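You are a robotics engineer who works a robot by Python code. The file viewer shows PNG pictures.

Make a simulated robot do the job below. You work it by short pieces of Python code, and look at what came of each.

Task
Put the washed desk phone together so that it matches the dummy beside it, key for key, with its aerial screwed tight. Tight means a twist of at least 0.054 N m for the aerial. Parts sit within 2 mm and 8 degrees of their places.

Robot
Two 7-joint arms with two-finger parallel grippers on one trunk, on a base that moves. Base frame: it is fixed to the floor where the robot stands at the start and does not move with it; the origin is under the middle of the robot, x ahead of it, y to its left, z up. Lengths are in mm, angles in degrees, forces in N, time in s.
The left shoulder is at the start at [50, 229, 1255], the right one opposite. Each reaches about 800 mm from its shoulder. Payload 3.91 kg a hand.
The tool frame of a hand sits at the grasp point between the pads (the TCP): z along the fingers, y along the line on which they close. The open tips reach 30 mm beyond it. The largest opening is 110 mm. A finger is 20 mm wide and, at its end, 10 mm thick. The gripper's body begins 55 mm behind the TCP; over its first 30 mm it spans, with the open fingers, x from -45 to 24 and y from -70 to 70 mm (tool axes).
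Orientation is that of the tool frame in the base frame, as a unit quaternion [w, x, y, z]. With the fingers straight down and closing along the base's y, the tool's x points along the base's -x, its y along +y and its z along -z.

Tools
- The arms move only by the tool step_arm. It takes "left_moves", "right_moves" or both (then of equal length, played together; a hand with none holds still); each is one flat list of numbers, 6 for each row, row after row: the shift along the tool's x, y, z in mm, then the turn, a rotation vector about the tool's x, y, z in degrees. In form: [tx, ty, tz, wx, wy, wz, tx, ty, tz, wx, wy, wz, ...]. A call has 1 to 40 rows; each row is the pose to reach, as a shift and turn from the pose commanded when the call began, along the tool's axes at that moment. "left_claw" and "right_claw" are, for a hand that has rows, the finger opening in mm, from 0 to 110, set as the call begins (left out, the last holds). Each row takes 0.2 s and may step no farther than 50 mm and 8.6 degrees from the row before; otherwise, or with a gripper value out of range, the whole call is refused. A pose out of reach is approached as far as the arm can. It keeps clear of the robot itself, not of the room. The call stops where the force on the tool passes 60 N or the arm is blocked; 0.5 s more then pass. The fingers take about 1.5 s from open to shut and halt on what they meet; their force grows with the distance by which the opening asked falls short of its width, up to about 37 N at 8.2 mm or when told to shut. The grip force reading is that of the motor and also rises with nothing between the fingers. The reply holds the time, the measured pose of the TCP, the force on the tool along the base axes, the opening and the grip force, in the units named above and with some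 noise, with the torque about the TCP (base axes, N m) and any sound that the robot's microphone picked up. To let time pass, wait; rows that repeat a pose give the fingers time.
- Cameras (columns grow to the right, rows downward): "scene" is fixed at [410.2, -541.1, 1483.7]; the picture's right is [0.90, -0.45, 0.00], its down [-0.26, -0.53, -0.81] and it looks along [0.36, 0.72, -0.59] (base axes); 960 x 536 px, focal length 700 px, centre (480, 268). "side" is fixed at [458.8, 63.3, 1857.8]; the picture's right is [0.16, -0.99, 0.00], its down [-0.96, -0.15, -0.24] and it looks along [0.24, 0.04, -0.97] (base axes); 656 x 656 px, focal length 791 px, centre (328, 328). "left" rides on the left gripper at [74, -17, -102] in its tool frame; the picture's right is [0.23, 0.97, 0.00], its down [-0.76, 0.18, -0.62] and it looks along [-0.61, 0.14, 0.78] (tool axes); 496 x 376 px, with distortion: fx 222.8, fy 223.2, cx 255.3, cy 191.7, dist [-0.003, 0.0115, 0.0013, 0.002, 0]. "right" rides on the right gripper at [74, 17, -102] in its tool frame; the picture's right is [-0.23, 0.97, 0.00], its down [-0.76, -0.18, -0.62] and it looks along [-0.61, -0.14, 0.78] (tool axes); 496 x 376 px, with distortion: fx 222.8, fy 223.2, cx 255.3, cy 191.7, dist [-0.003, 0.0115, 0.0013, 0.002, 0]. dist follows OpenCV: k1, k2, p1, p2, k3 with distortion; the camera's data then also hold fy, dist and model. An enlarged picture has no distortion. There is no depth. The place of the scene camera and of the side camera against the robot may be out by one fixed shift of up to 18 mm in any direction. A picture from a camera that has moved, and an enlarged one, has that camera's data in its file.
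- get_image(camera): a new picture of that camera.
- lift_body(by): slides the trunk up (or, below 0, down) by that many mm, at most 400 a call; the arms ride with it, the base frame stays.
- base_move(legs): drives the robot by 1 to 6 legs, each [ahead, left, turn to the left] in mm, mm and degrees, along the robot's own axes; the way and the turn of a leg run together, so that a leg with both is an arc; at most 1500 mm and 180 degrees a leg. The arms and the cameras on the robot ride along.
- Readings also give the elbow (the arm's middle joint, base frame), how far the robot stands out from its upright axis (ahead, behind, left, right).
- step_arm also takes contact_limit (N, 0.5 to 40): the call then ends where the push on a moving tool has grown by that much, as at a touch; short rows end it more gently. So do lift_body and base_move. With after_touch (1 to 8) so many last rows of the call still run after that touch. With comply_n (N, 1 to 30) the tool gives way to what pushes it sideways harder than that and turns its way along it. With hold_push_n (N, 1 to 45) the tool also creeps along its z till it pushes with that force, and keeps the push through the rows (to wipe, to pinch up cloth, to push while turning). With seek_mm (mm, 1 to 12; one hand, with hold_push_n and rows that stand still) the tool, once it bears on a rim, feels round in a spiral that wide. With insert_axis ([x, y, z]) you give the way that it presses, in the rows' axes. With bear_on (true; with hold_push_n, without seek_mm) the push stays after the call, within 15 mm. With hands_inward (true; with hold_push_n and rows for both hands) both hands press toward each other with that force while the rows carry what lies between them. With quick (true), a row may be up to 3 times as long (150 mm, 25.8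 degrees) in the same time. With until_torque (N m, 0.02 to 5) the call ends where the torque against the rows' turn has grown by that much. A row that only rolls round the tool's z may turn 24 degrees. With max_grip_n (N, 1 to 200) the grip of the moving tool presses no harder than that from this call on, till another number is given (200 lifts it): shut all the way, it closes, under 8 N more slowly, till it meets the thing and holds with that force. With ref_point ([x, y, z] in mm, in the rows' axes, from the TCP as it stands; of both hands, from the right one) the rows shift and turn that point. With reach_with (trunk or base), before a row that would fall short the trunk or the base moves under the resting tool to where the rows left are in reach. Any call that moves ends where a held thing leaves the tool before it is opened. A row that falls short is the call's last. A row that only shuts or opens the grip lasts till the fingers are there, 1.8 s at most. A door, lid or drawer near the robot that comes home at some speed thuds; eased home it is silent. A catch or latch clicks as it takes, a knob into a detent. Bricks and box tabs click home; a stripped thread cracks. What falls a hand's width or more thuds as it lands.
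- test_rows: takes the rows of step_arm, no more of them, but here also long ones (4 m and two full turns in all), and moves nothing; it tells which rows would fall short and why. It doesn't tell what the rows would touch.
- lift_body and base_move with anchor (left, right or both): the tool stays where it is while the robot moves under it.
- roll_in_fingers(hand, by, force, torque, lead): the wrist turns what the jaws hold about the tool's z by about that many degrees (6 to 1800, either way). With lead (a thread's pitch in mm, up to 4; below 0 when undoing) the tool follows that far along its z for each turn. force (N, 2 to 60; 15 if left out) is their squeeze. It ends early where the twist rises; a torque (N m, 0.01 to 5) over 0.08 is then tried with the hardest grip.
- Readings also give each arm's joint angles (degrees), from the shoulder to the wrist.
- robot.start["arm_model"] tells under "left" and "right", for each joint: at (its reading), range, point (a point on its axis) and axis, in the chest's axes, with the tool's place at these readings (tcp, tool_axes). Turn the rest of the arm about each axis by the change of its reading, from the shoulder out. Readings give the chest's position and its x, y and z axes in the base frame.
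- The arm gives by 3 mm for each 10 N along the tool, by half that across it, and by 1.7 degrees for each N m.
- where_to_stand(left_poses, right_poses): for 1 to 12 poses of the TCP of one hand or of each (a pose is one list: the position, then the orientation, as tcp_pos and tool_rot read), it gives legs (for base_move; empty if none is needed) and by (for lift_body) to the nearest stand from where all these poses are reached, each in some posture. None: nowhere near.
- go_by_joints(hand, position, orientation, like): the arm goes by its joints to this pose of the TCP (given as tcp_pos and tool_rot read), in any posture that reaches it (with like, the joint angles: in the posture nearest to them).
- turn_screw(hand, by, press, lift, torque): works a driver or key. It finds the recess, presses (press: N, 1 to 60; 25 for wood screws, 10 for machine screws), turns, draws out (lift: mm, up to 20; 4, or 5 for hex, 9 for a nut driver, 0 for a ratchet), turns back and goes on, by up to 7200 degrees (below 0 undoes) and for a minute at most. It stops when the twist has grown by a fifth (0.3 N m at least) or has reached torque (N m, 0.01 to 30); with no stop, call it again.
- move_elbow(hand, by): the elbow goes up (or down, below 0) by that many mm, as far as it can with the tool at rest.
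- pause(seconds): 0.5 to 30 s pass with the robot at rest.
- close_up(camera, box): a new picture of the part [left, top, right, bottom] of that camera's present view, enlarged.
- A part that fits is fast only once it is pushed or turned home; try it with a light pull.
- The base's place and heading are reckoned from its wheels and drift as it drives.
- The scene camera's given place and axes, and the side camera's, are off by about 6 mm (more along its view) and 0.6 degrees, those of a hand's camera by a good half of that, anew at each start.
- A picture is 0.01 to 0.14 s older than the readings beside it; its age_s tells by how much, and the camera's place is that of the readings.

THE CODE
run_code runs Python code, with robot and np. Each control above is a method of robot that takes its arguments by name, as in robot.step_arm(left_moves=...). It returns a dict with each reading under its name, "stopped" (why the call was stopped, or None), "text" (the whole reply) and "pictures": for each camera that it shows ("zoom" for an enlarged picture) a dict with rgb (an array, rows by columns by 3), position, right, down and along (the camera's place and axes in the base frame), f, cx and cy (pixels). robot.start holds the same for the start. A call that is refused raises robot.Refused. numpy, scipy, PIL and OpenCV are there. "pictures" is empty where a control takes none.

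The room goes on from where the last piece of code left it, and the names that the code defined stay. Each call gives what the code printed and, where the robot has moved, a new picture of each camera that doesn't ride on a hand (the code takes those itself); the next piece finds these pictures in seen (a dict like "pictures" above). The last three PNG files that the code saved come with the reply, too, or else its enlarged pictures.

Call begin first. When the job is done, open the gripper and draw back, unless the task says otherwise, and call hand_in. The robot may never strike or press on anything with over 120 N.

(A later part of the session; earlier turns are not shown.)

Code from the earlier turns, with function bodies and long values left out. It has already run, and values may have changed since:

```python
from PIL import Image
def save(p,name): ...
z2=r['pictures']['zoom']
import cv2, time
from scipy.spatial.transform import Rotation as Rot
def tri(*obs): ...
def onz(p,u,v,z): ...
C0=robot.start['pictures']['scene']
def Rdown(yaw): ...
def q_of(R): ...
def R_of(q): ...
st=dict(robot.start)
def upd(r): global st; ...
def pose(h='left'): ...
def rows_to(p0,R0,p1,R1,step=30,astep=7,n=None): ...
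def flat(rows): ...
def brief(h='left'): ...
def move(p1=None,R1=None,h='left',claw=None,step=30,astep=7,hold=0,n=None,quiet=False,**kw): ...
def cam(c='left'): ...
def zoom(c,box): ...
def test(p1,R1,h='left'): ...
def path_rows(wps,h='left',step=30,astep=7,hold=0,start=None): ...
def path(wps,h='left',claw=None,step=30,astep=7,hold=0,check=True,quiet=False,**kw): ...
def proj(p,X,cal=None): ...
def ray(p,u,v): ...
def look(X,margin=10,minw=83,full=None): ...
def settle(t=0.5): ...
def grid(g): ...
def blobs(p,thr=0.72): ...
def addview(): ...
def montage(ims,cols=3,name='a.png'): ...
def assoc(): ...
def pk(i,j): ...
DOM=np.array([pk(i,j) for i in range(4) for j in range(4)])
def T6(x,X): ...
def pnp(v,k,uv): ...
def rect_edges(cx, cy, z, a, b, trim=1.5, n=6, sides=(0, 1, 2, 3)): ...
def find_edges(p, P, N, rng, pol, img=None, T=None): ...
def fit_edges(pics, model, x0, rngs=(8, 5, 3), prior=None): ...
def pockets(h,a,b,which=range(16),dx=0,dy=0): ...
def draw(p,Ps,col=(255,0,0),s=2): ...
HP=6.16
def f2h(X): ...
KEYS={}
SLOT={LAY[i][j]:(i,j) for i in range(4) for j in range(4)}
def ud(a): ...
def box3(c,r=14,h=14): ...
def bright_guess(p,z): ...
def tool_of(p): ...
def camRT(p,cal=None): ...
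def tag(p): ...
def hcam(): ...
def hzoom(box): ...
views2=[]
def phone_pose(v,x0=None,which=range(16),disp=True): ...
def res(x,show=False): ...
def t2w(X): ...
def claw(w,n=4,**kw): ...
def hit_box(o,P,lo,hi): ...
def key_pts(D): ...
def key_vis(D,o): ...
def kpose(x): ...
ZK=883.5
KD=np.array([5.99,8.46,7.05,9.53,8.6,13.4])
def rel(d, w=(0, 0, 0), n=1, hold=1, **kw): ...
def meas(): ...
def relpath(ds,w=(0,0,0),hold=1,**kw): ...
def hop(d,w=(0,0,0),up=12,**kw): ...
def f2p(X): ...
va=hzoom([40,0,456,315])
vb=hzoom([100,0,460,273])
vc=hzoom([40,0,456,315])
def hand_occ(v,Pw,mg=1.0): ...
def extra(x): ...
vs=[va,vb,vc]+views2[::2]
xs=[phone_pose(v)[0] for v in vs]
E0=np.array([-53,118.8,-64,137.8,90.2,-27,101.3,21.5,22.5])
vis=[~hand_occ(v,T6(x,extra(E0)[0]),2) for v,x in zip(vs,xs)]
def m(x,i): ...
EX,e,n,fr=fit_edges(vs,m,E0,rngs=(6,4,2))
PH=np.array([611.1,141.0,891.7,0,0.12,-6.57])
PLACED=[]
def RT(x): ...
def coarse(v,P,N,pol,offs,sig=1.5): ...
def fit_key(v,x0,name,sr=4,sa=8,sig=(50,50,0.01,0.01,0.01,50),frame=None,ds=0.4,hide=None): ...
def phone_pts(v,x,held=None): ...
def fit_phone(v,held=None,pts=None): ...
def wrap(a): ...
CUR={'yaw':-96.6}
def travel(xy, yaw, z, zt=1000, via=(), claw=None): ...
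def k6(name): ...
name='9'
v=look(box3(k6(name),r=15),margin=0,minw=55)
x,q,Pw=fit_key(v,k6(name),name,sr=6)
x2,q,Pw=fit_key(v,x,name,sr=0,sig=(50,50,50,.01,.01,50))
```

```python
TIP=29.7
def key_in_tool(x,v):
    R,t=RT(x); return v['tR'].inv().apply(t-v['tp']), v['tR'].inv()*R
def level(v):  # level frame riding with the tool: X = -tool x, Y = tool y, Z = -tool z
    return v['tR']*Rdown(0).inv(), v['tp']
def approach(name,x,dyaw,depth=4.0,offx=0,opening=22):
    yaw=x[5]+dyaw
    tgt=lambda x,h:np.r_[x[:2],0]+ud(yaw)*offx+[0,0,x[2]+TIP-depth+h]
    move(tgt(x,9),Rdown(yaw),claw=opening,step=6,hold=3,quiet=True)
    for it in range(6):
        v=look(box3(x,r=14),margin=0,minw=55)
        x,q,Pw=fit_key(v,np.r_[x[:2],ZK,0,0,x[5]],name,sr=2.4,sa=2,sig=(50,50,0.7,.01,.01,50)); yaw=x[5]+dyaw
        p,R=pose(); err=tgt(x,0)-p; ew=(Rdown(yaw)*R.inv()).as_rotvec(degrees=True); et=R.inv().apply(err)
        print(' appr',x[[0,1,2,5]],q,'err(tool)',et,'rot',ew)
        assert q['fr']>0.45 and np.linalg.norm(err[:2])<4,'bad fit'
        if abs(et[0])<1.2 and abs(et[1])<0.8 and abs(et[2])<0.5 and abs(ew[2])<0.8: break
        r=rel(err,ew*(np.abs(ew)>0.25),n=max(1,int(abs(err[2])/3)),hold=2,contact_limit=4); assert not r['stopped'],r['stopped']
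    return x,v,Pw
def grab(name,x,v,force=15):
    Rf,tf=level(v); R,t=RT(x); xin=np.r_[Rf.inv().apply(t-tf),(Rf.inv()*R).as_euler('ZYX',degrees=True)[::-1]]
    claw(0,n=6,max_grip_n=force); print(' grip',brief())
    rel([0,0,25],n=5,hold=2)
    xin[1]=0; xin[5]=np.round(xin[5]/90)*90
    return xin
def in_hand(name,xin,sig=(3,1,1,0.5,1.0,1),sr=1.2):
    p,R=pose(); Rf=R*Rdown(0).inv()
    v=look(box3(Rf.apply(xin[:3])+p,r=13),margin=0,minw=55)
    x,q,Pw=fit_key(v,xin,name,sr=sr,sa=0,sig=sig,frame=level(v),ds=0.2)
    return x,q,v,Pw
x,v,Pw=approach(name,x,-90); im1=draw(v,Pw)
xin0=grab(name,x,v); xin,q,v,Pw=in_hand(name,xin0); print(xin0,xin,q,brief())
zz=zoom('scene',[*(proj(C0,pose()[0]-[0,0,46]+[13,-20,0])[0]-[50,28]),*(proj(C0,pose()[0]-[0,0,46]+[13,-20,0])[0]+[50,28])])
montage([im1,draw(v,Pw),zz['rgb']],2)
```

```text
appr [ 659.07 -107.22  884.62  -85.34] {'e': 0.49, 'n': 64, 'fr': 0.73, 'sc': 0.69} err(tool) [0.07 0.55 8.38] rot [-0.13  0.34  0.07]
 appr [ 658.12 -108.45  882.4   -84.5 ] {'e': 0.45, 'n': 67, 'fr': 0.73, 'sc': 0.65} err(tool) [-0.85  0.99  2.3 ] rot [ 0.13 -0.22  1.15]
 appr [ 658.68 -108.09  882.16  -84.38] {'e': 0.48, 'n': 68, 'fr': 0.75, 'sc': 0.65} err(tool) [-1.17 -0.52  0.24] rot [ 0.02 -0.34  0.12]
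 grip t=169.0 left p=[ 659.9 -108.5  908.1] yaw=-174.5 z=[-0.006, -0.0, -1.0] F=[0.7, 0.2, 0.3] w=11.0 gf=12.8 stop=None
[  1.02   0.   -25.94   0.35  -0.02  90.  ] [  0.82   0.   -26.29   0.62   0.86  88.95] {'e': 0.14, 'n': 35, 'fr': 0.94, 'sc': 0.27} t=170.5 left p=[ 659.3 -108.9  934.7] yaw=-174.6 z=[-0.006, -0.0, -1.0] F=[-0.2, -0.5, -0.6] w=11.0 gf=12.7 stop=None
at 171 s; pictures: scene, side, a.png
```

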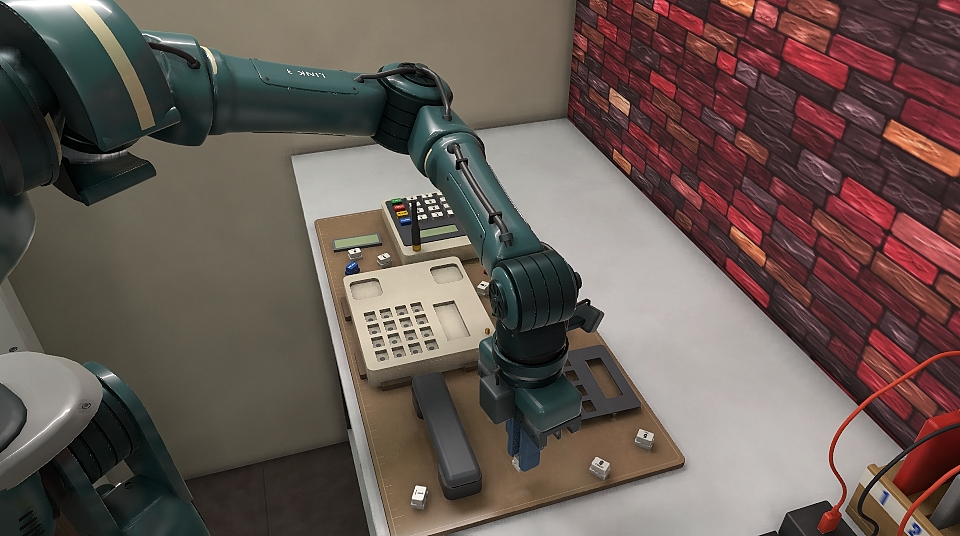

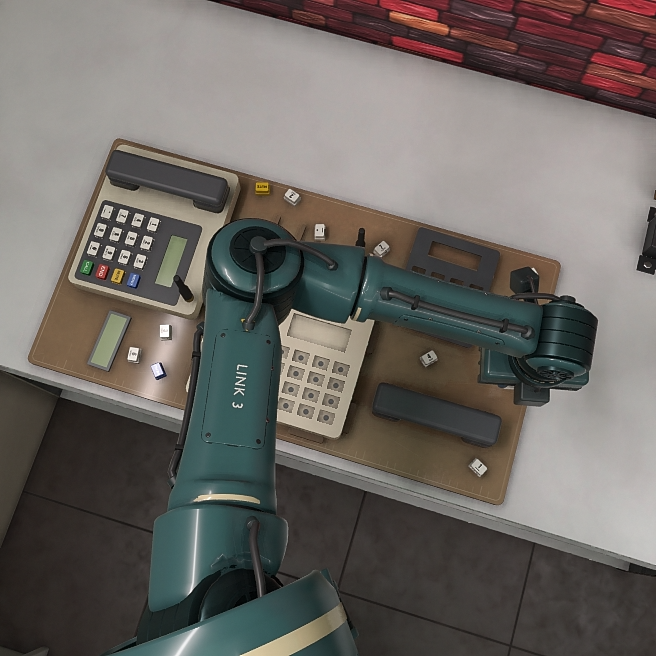

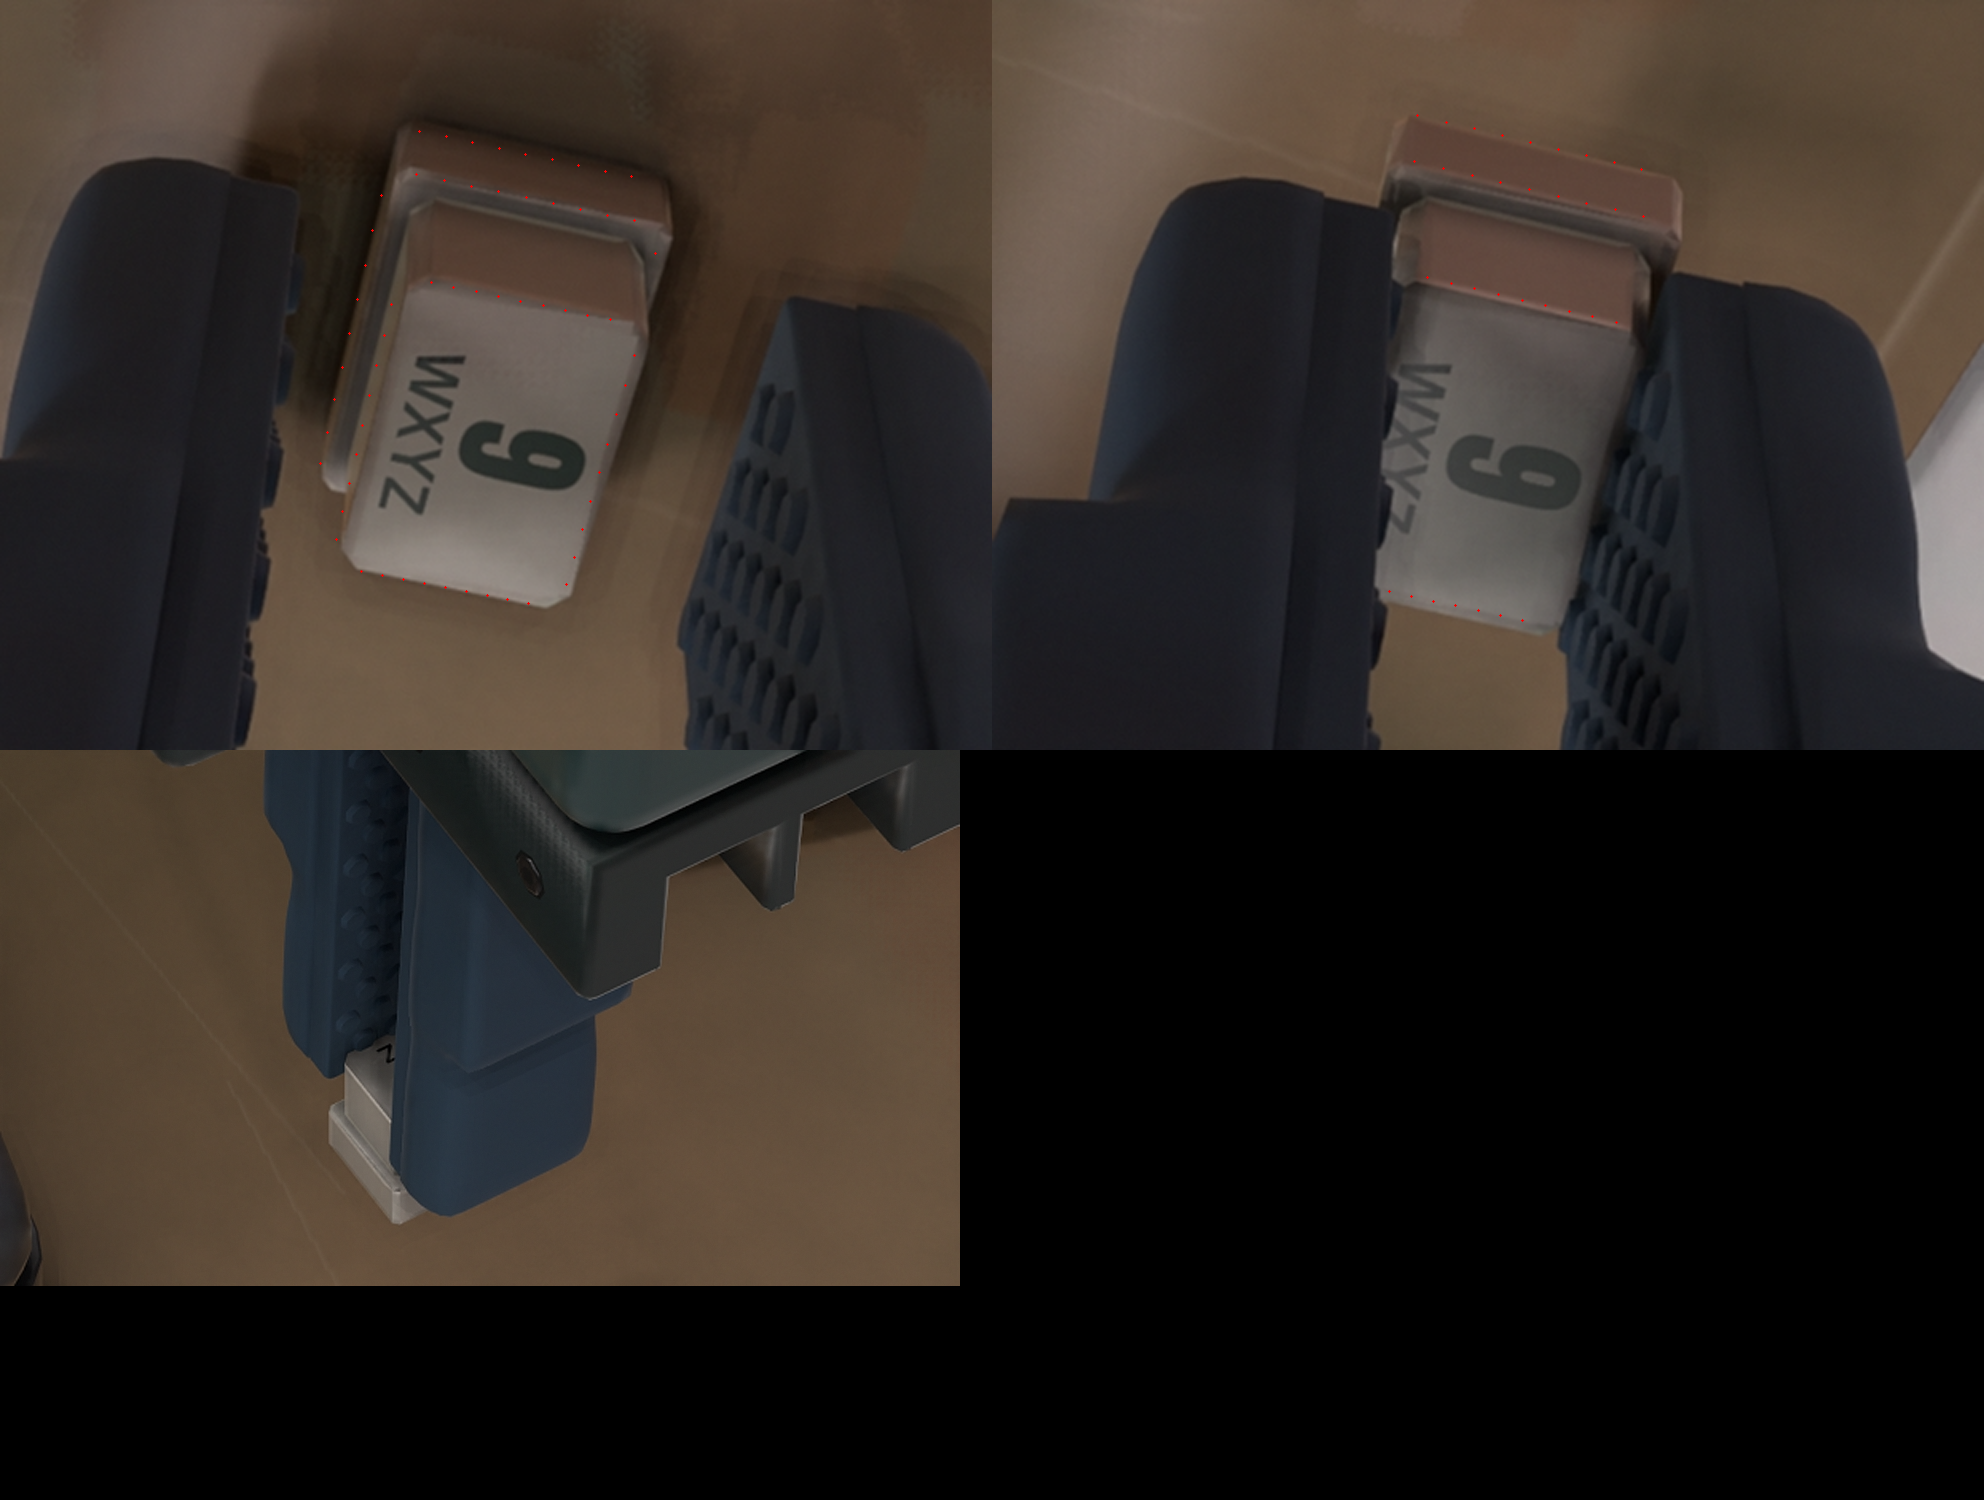

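```python
def p2w(X,x=None): R,t=RT(PH if x is None else x); return R.apply(X)+t
def heldbox(xin): 
    a,b=(10.5,8) if abs(abs(xin[5])-90)<20 else (8,10.5)
    return ([-xin[0]-a,-b,20],[-xin[0]+a,b,-xin[2]+15])
def phone_view():
    return hzoom([120,0,420,228])
def key_vs_phone(xin,v,xp):
    Rf,tf=level(v); R,t=RT(xin); Rp,tp_=RT(xp)
    b=Rp.inv().apply(Rf.apply(R.apply([0,0,-KD[5]])+t)+tf-tp_); e=(Rp.inv()*Rf*R).as_euler('ZYX',degrees=True)[::-1]
    return b-[0,0,HP],e
c=p2w([20,68,0]); travel(c,-96.6,898+40+8)
xin,q,v,Pw=in_hand(name,xin); print(xin,q); im1=draw(v,Pw)
for i in range(3):
    v=phone_view(); xp,q,Pw=fit_phone(v,heldbox(xin)); b,e=key_vs_phone(xin,v,xp); print(xp,q,b,e,st['left_contact_force'])
    if i==0:
        r=rel([0,0,-b[2]-2],n=12,hold=1,contact_limit=2); print(brief())
    if i==1: rel([0,0,-0.8],hold=4); print(brief())
im2=draw(v,Pw)
xin2,q,v,Pw=in_hand(name,xin); print(xin2,q)
rel([0,0,10],n=3)
montage([im1,im2,draw(v,Pw)],2)
```

```text
[ -0.77  -0.01 -24.71   0.75  -0.04  90.21] {'e': 0.12, 'n': 42, 'fr': 0.95, 'sc': 0.53}
[610.49 139.63 890.73  -0.08   0.15  -6.68] {'e': 0.1, 'n': 194, 'fr': 0.99} [21.12 68.31  8.97] [ 0.05 -0.89  0.25] [0.5, -0.2, -1.0]
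t=178.1 left p=[640.5 206.  939.9] yaw=-96.6 z=[0.0, 0.0, -1.0] F=[-0.3, -1.0, -0.2] w=11.0 gf=12.5 stop=stopped in row 9 (left hand): the force on the tool changed by as much as was asked; the commanded pose now lies on the row's line, as far along as the tool got
[610.59 140.92 892.83  -0.11   0.18  -6.67] {'e': 0.12, 'n': 186, 'fr': 0.98} [22.29 68.85  3.02] [ 0.08 -0.92  0.23] [-0.3, -1.0, -0.2]
t=179.2 left p=[640.5 206.  939.7] yaw=-96.6 z=[0.003, -0.0, -1.0] F=[-0.2, -0.4, 2.5] w=11.0 gf=12.7 stop=None
[610.76 141.01 892.75  -0.11   0.07  -6.67] {'e': 0.12, 'n': 185, 'fr': 0.99} [22.25 68.75  2.84] [ 0.08 -0.97  0.23] [-0.2, -0.4, 2.5]
[ -0.1   -0.22 -25.51   0.76  -1.8   90.17] {'e': 0.13, 'n': 40, 'fr': 0.8, 'sc': 0.42}
at 180 s; pictures: scene, side, a.png
```

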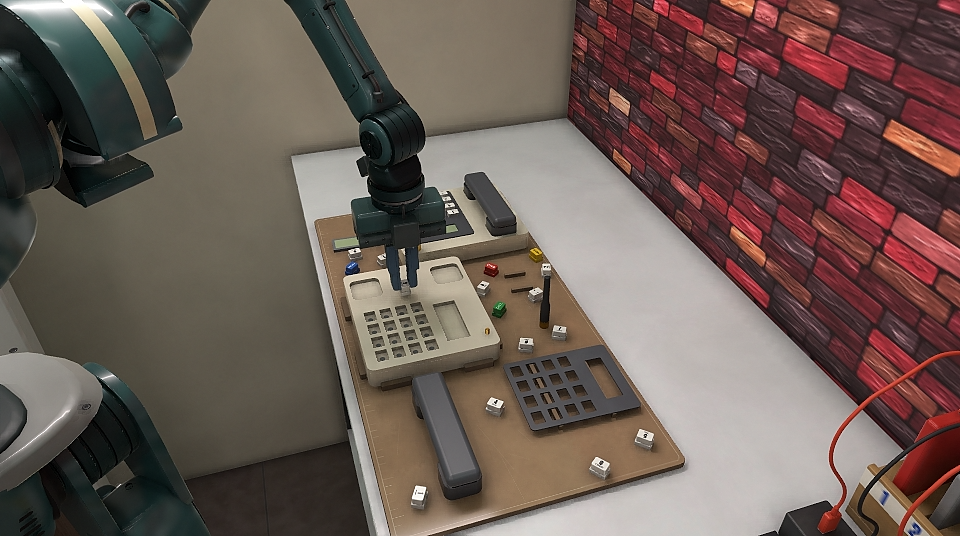

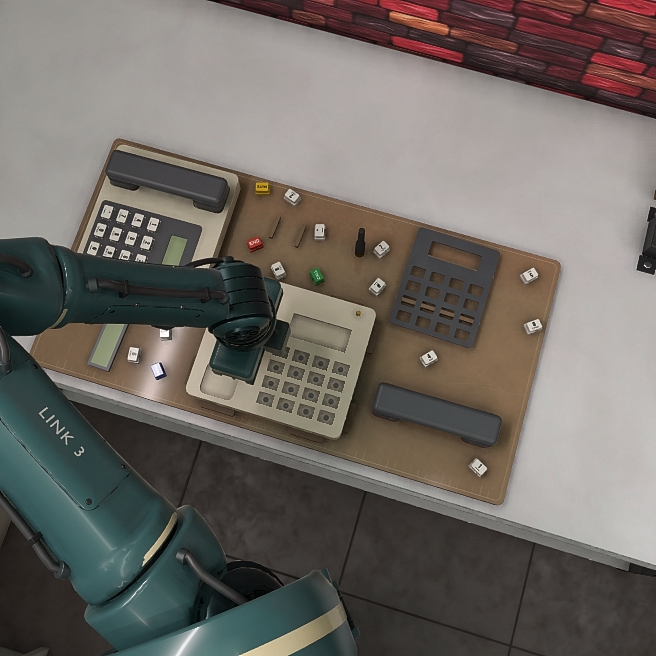

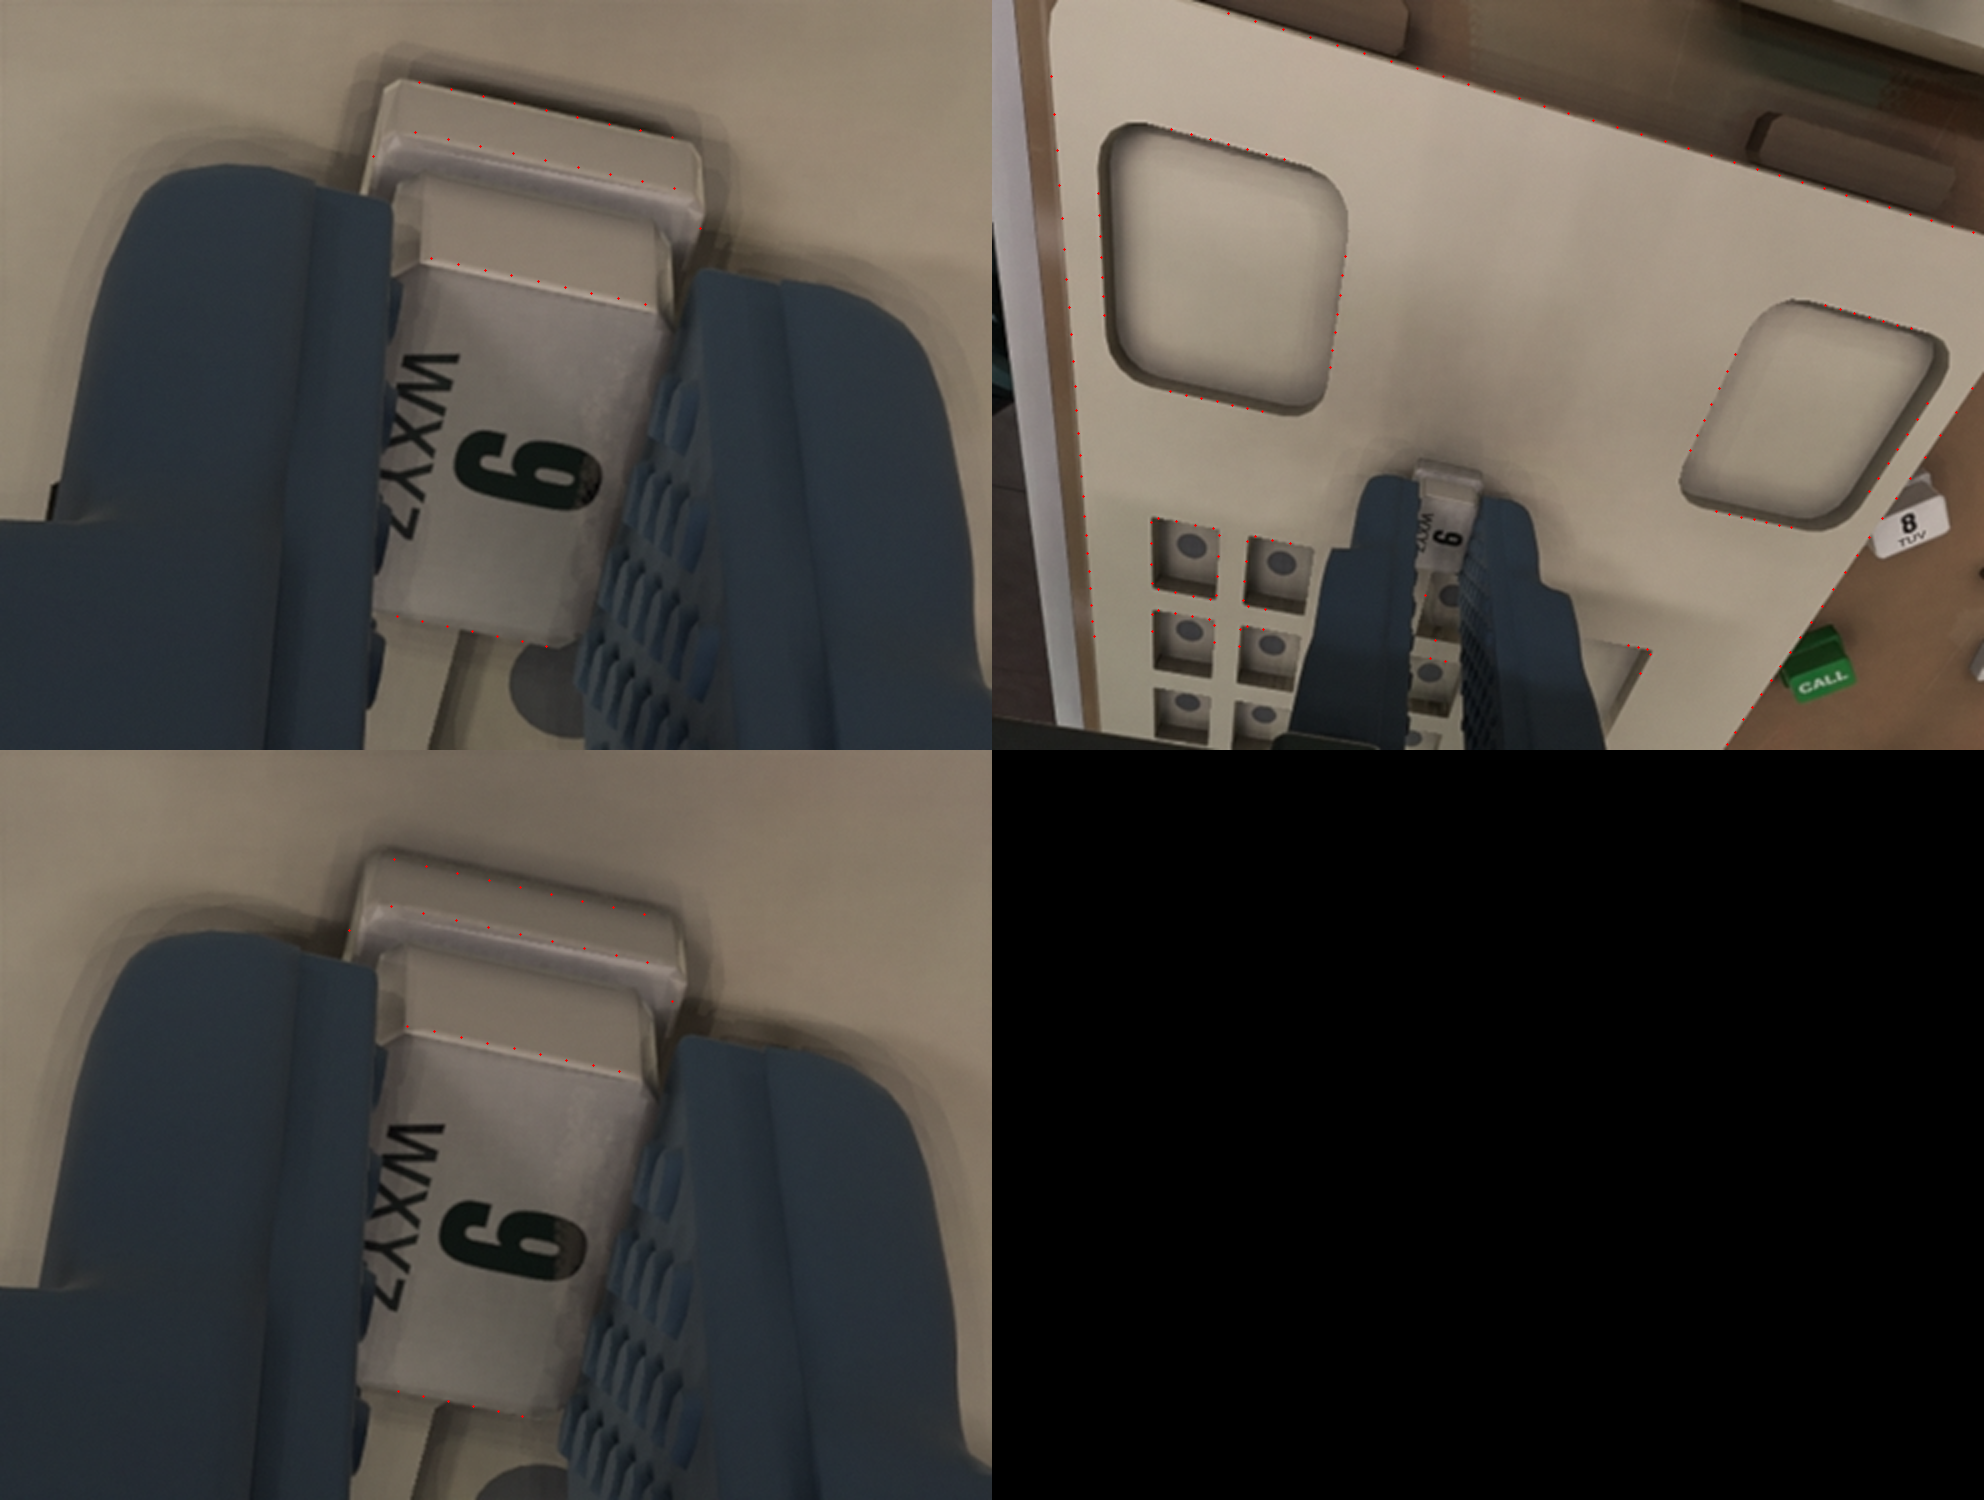

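```python
HB=13.7  # from the model's top edge to the key's sole
def key_vs_phone(xin,v,xp):
    Rf,tf=level(v); R,t=RT(xin); Rp,tp_=RT(xp)
    b=Rp.inv().apply(Rf.apply(R.apply([0,0,-HB])+t)+tf-tp_); e=(Rp.inv()*Rf*R).as_euler('ZYX',degrees=True)[::-1]
    return b-[0,0,HP],e
xin=np.array([0.6,0,-40.96+HB,0,0,90.])
def in_hand(name,xin,sr=1.6):
    p,R=pose(); Rf=R*Rdown(0).inv()
    v=look(box3(Rf.apply(xin[:3])+p,r=13),margin=0,minw=55)
    x,q,Pw=fit_key(v,xin,name,sr=sr,sa=0,sig=(3,0.05,0.005,0.01,0.05,0.05),frame=level(v),ds=0.2)
    return x,q,v,Pw
xin,q,v,Pw=in_hand(name,xin); print(xin,q); im1=draw(v,Pw)
def state(name,xin):
    v=phone_view(); xp,q,Pw=fit_phone(v,heldbox(xin)); assert q['fr']>0.75 and q['n']>50,q
    b,e=key_vs_phone(xin,v,xp); return b-pk(*SLOT[name]),e,xp,v,Pw
Rph=Rot.from_euler('z',-6.57,degrees=True)
d,e,xp,v,Pw=state(name,xin); print(d,e)
rel([0,0,8],n=2); rel(Rph.apply([-d[0],-d[1],0]),n=4,hold=2)
for i in range(4):
    d,e,xp,v,Pw=state(name,xin); print(d,e)
    rel(Rph.apply([-d[0],-d[1],-(d[2]-2.5)]),Rph.apply(-e),n=3,hold=2,contact_limit=3)
d,e,xp,v,Pw=state(name,xin); print(d,e,brief())
xin_,q,v2,Pw2=in_hand(name,xin); print(xin_,q)
montage([im1,draw(v,Pw),draw(v2,Pw2)],2)
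```

```text
[  0.66   0.42 -27.26  -0.     0.16  90.04] {'e': 0.18, 'n': 41, 'fr': 0.93, 'sc': 0.54}
[33.03 80.51  8.99] [ 0.26 -0.17  0.06]
[-1.39 -0.22 17.95] [ 0.37 -0.25  0.08]
[ 0.26 -1.01  0.62] [-0.14 -0.07  0.08]
[ 0.31 -0.45  2.85] [-0.13 -0.07  0.06]
[ 0.35 -0.45  2.84] [-0.13 -0.07  0.06]
[0.06 0.49 2.85] [ 0.04  0.4  -0.43] t=187.4 left p=[600.  130.6 942.2] yaw=-97.1 z=[-0.011, -0.002, -1.0] F=[-0.4, 0.0, -0.1] w=11.0 gf=12.6 stop=None
[  0.66   0.43 -27.26  -0.     0.16  90.07] {'e': 0.1, 'n': 41, 'fr': 0.98, 'sc': 0.53}
at 187 s; pictures: scene, side, a.png
```

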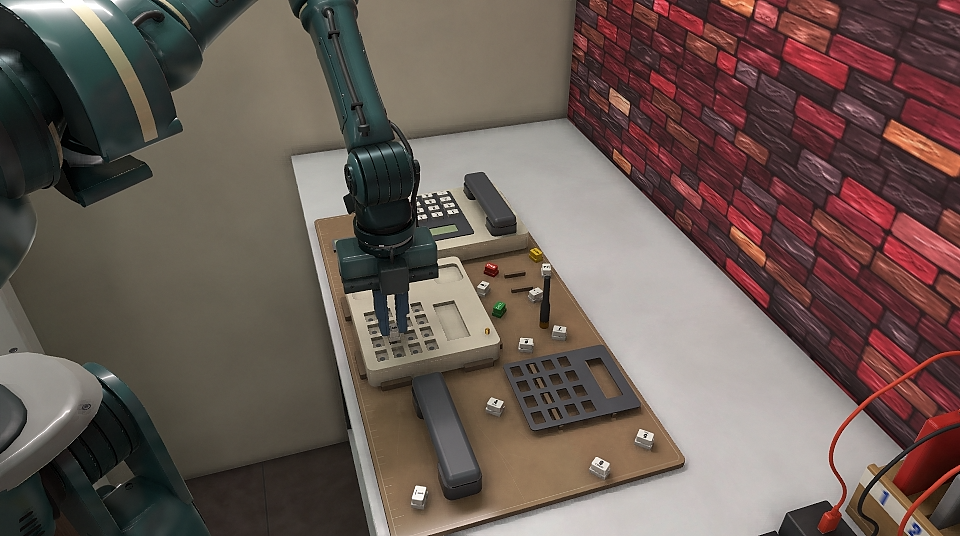

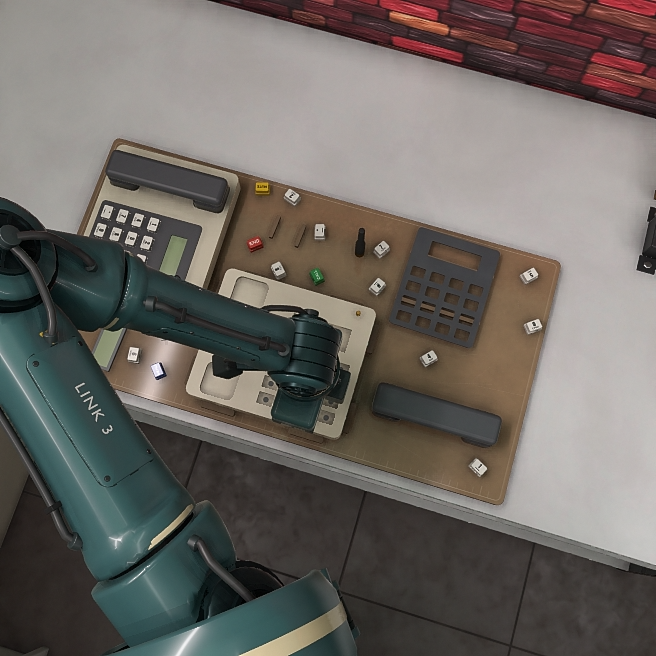

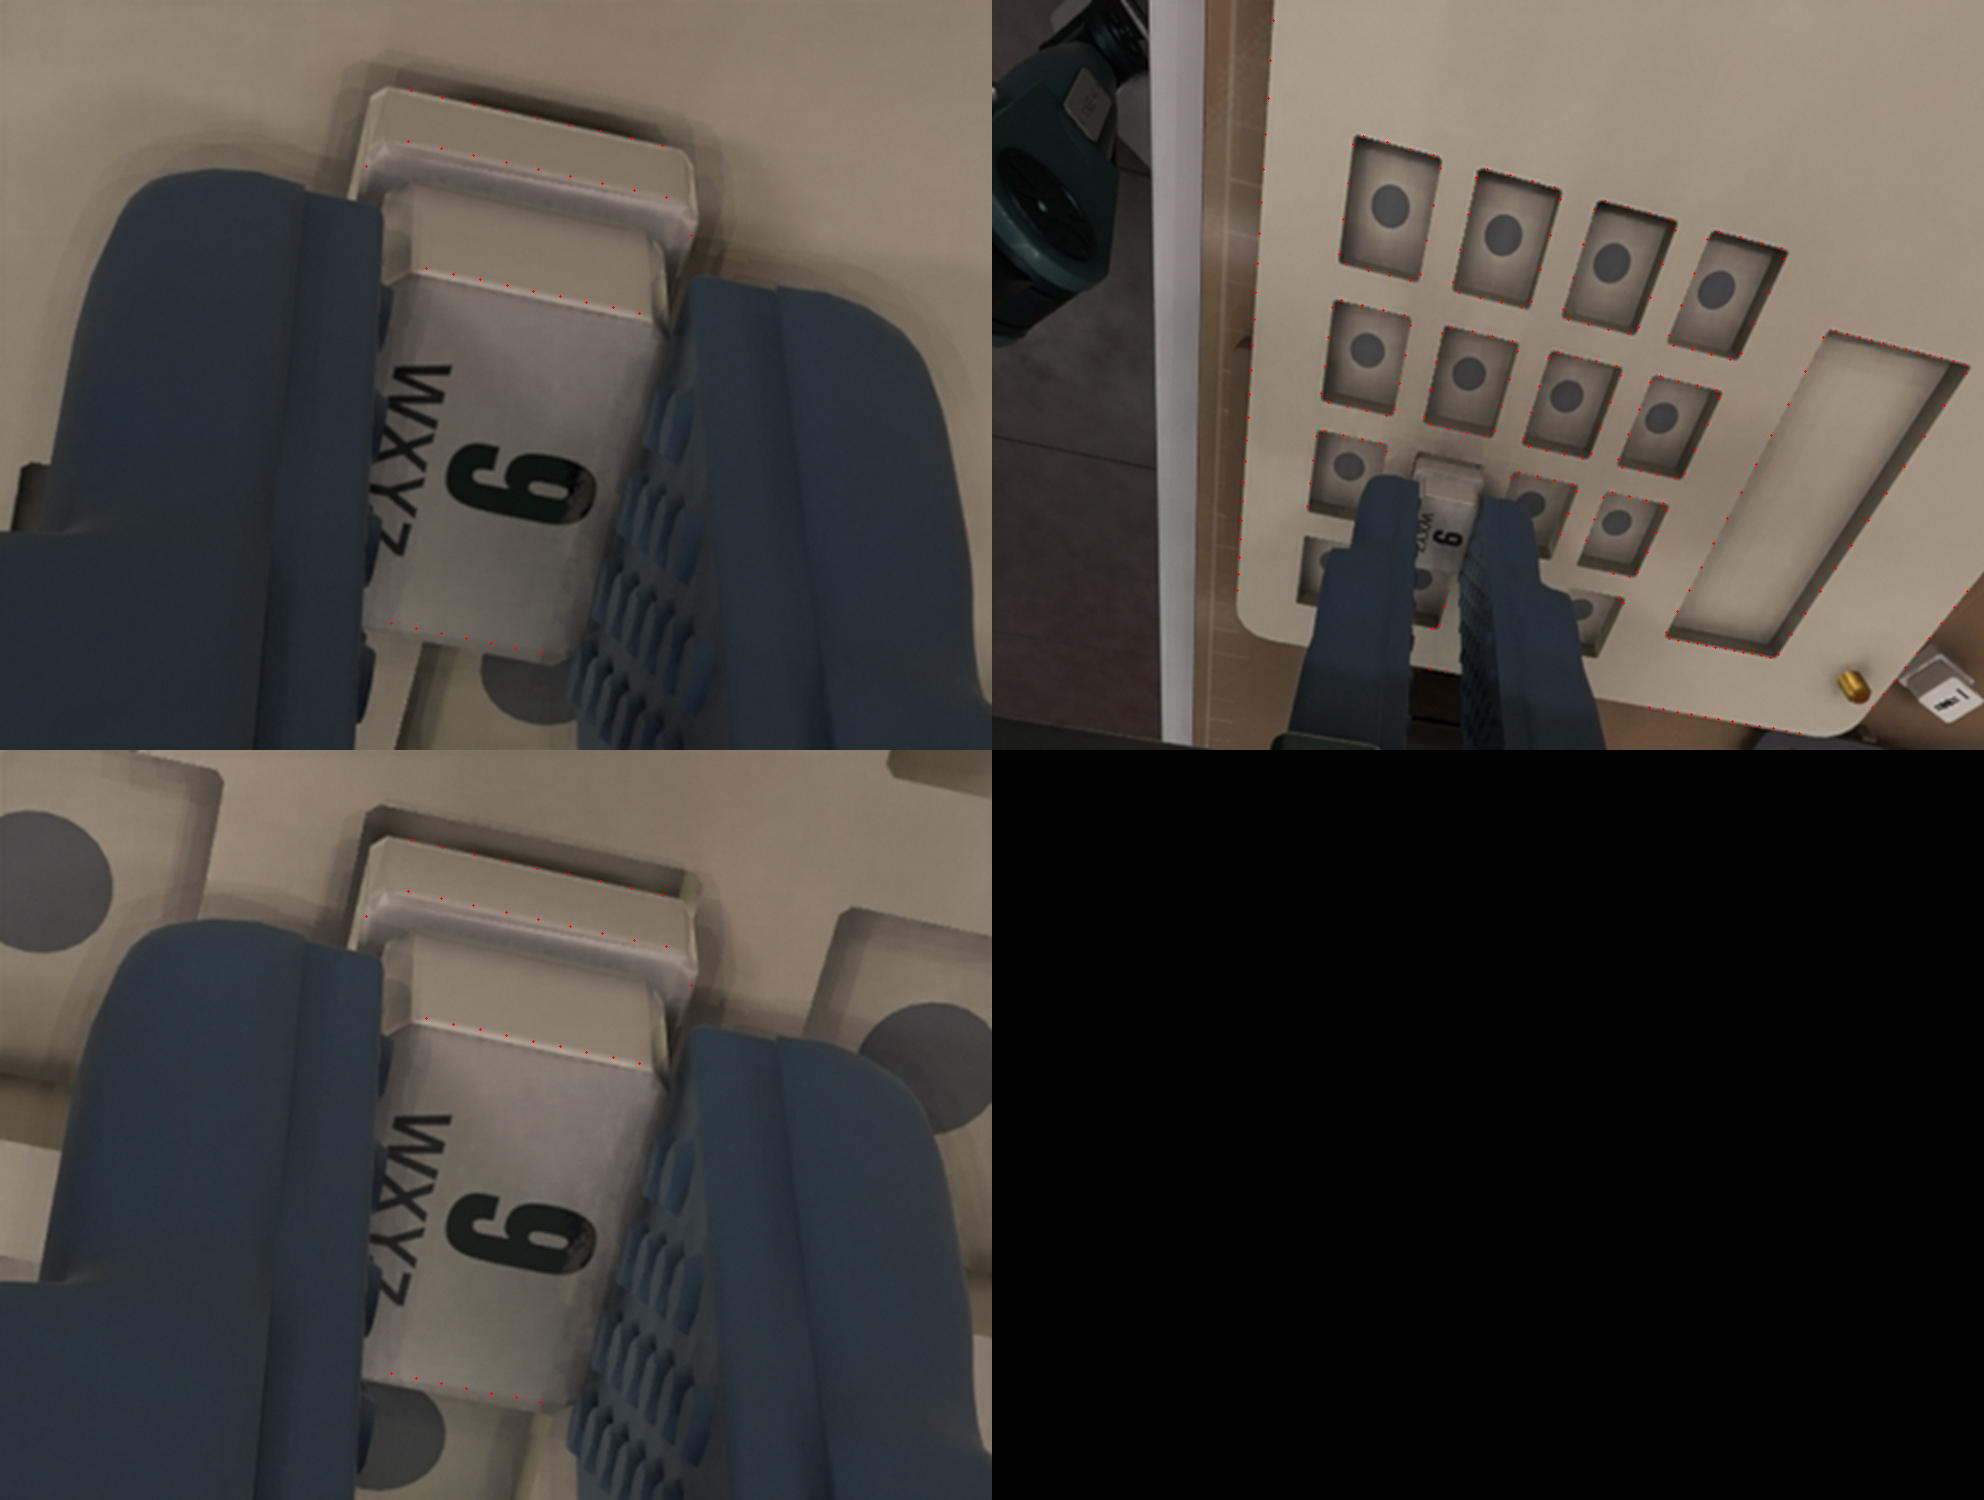

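```python
def insert(getstate,depth,tol=0.33,maxit=40,verbose=True,fmax=3.0):
    log=[]
    for it in range(maxit):
        d,e,xp,v,Pw=getstate(); F=np.array(st['left_contact_force'])
        log.append(f"  {it} d={d} e={e} F={F}")
        if d[2]<-depth+0.55: ok=True; break
        lat=-d[:2]; w=np.where(np.abs(e)>[0.6,0.6,0.45],-e,0)*0.8
        inside=d[2]<-0.45
        if inside: dz=max(-1.2,-depth-d[2]); lat=lat*0.5; w=w*0
        elif d[2]>2.2: dz=1.3-d[2]; 
        elif F[2]>2.0: dz=0.3*F[2]+0.4; lat=lat*0.8
        elif np.abs(d[:2]).max()<tol and abs(e[2])<1: dz=-(d[2]+0.9); lat=lat*0.5; w=w*0
        else: dz=(0.6-d[2])*0.7; lat=lat*0.8
        if inside and F[2]>fmax: dz=0.3
        rel(Rph.apply([lat[0],lat[1],dz]),Rph.apply(w),n=max(1,int(abs(dz)/1.5)),hold=3,contact_limit=5)
    else: ok=False
    print('\n'.join(log if verbose else log[-2:]))
    return ok,d,v,Pw
dmax=lambda xin:min(3.5,(-xin[2]+HB-TIP)-8.9)
ok,d,v,Pw=insert(lambda:state(name,xin),dmax(xin)); print(ok)
xin_,q,v2,Pw2=in_hand(name,xin); print(xin_,q)
Image.fromarray(draw(v2,Pw2)).save('a.png')
```

```text
0 d=[0.06 0.49 2.86] e=[ 0.04  0.39 -0.43] F=[-0.4  0.  -0.1]
  1 d=[0.09 0.46 0.75] e=[ 0.04  0.4  -0.44] F=[-0.2 -0.4  0.2]
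  2 d=[-1.35 -0.26  0.79] e=[ 0.    0.4  -0.45] F=[ 0.5  0.1 -0.9]
  3 d=[ 0.16 -0.41  1.81] e=[ 0.04  0.4  -0.44] F=[0.7 0.1 1.6]
  4 d=[0.6  0.48 0.78] e=[ 0.02  0.39 -0.43] F=[ 0.7 -0.7  1.2]
  5 d=[0.48 0.58 0.8 ] e=[ 0.05  0.39 -0.43] F=[0.  0.2 0.9]
  6 d=[ 0.17 -0.45  0.85] e=[ 0.02  0.4  -0.45] F=[ 0.1 -0.3 -0.5]
  7 d=[ 0.16 -0.43 -0.26] e=[ 0.04  0.4  -0.44] F=[-0.6 -0.7 -0.6]
  8 d=[-0.55  0.95  0.79] e=[ 0.05  0.4  -0.43] F=[-0.1  0.8 -1.2]
  9 d=[-0.5   0.8   0.76] e=[ 0.03  0.4  -0.44] F=[-0.2 -0.8 -0.8]
  10 d=[ 0.02 -1.32  0.2 ] e=[ 0.04  0.4  -0.44] F=[ 0.3 -0.4 -0.5]
  11 d=[ 0.32 -0.24  0.24] e=[ 0.05  0.39 -0.43] F=[-0.2  0.5  0.8]
  12 d=[ 0.63  0.7  -0.79] e=[ 0.04  0.4  -0.43] F=[-0.2  0.3  0.1]
  13 d=[-0.3  -0.04 -1.3 ] e=[ 0.    0.33 -0.44] F=[ 1.  -0.1  1. ]
  14 d=[-0.12  0.1  -3.25] e=[ 0.02  0.39 -0.43] F=[0.  0.2 0.2]
True
[  0.65   0.85 -27.26  -0.     0.18  90.04] {'e': 0.15, 'n': 32, 'fr': 0.88, 'sc': 0.4}
at 202 s; pictures: scene, side, a.png
```

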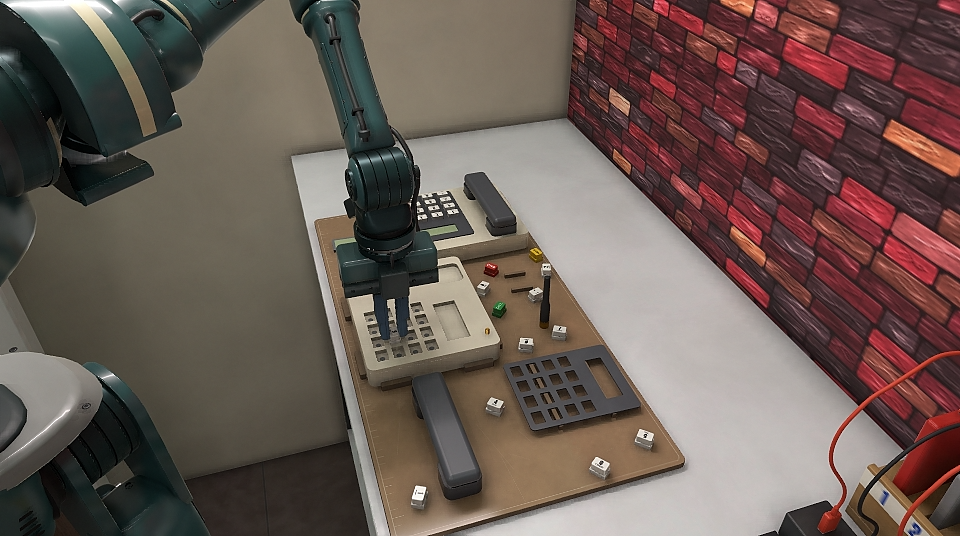

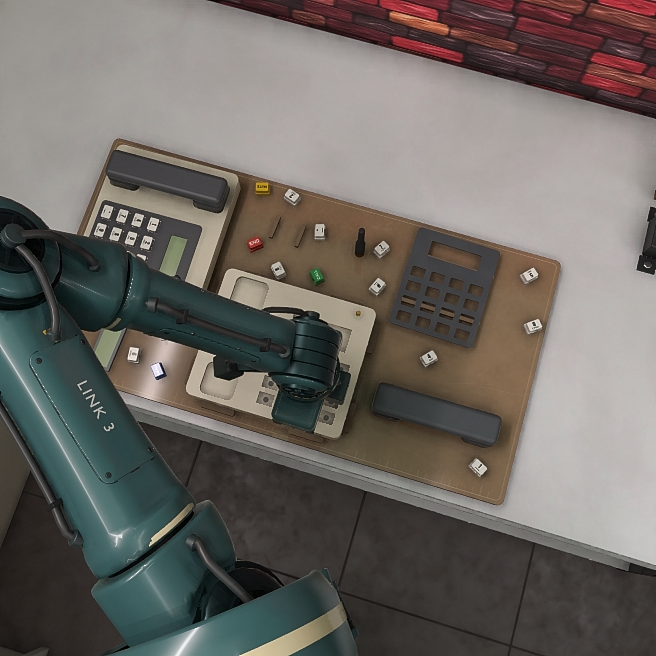

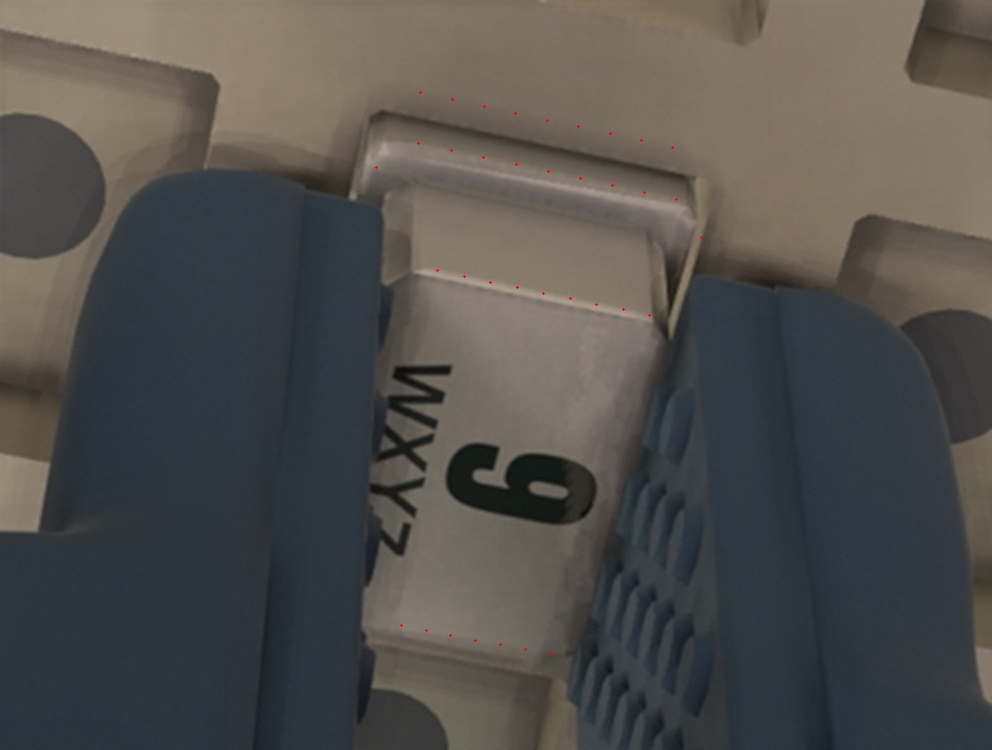

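```python
def release(w=18):
    claw(w,n=6); rel([0,0,22],n=5,hold=2)
def check_key(name):
    v=phone_view(); xp,q,_=fit_phone(v); c=pk(*SLOT[name])+[0,0,HB]
    v2=look(box3(p2w(c,xp),r=15,h=9),margin=0,minw=55)
    x,q2,Pw=fit_key(v2,np.r_[c,0,0,0],name,sr=1.2,sa=2,ds=0.2,sig=(50,50,.005,.01,.01,50),frame=RT(xp),hide=lambda P,lv:lv>0)
    print(' seated',name,'offset',x[:2]-c[:2],'turn',round(x[5],1),q2)
    return draw(v2,Pw,s=1)
release(); PLACED.append(name); im=check_key(name); print(brief())
zz=zoom('scene',[350,290,450,370]); montage([cv2.resize(im,None,fx=1.5,fy=1.5),zz['rgb']],2)
```

```text
seated 9 offset [-0.55 -0.08] turn 0.7 {'e': 0.45, 'n': 42, 'fr': 0.83, 'sc': 0.64}
t=204.6 left p=[597.2 130.4 958.9] yaw=-97.1 z=[-0.011, -0.002, -1.0] F=[-0.5, -0.3, 0.6] w=18.1 gf=0.1 stop=None
at 205 s; pictures: scene, side, a.png
```

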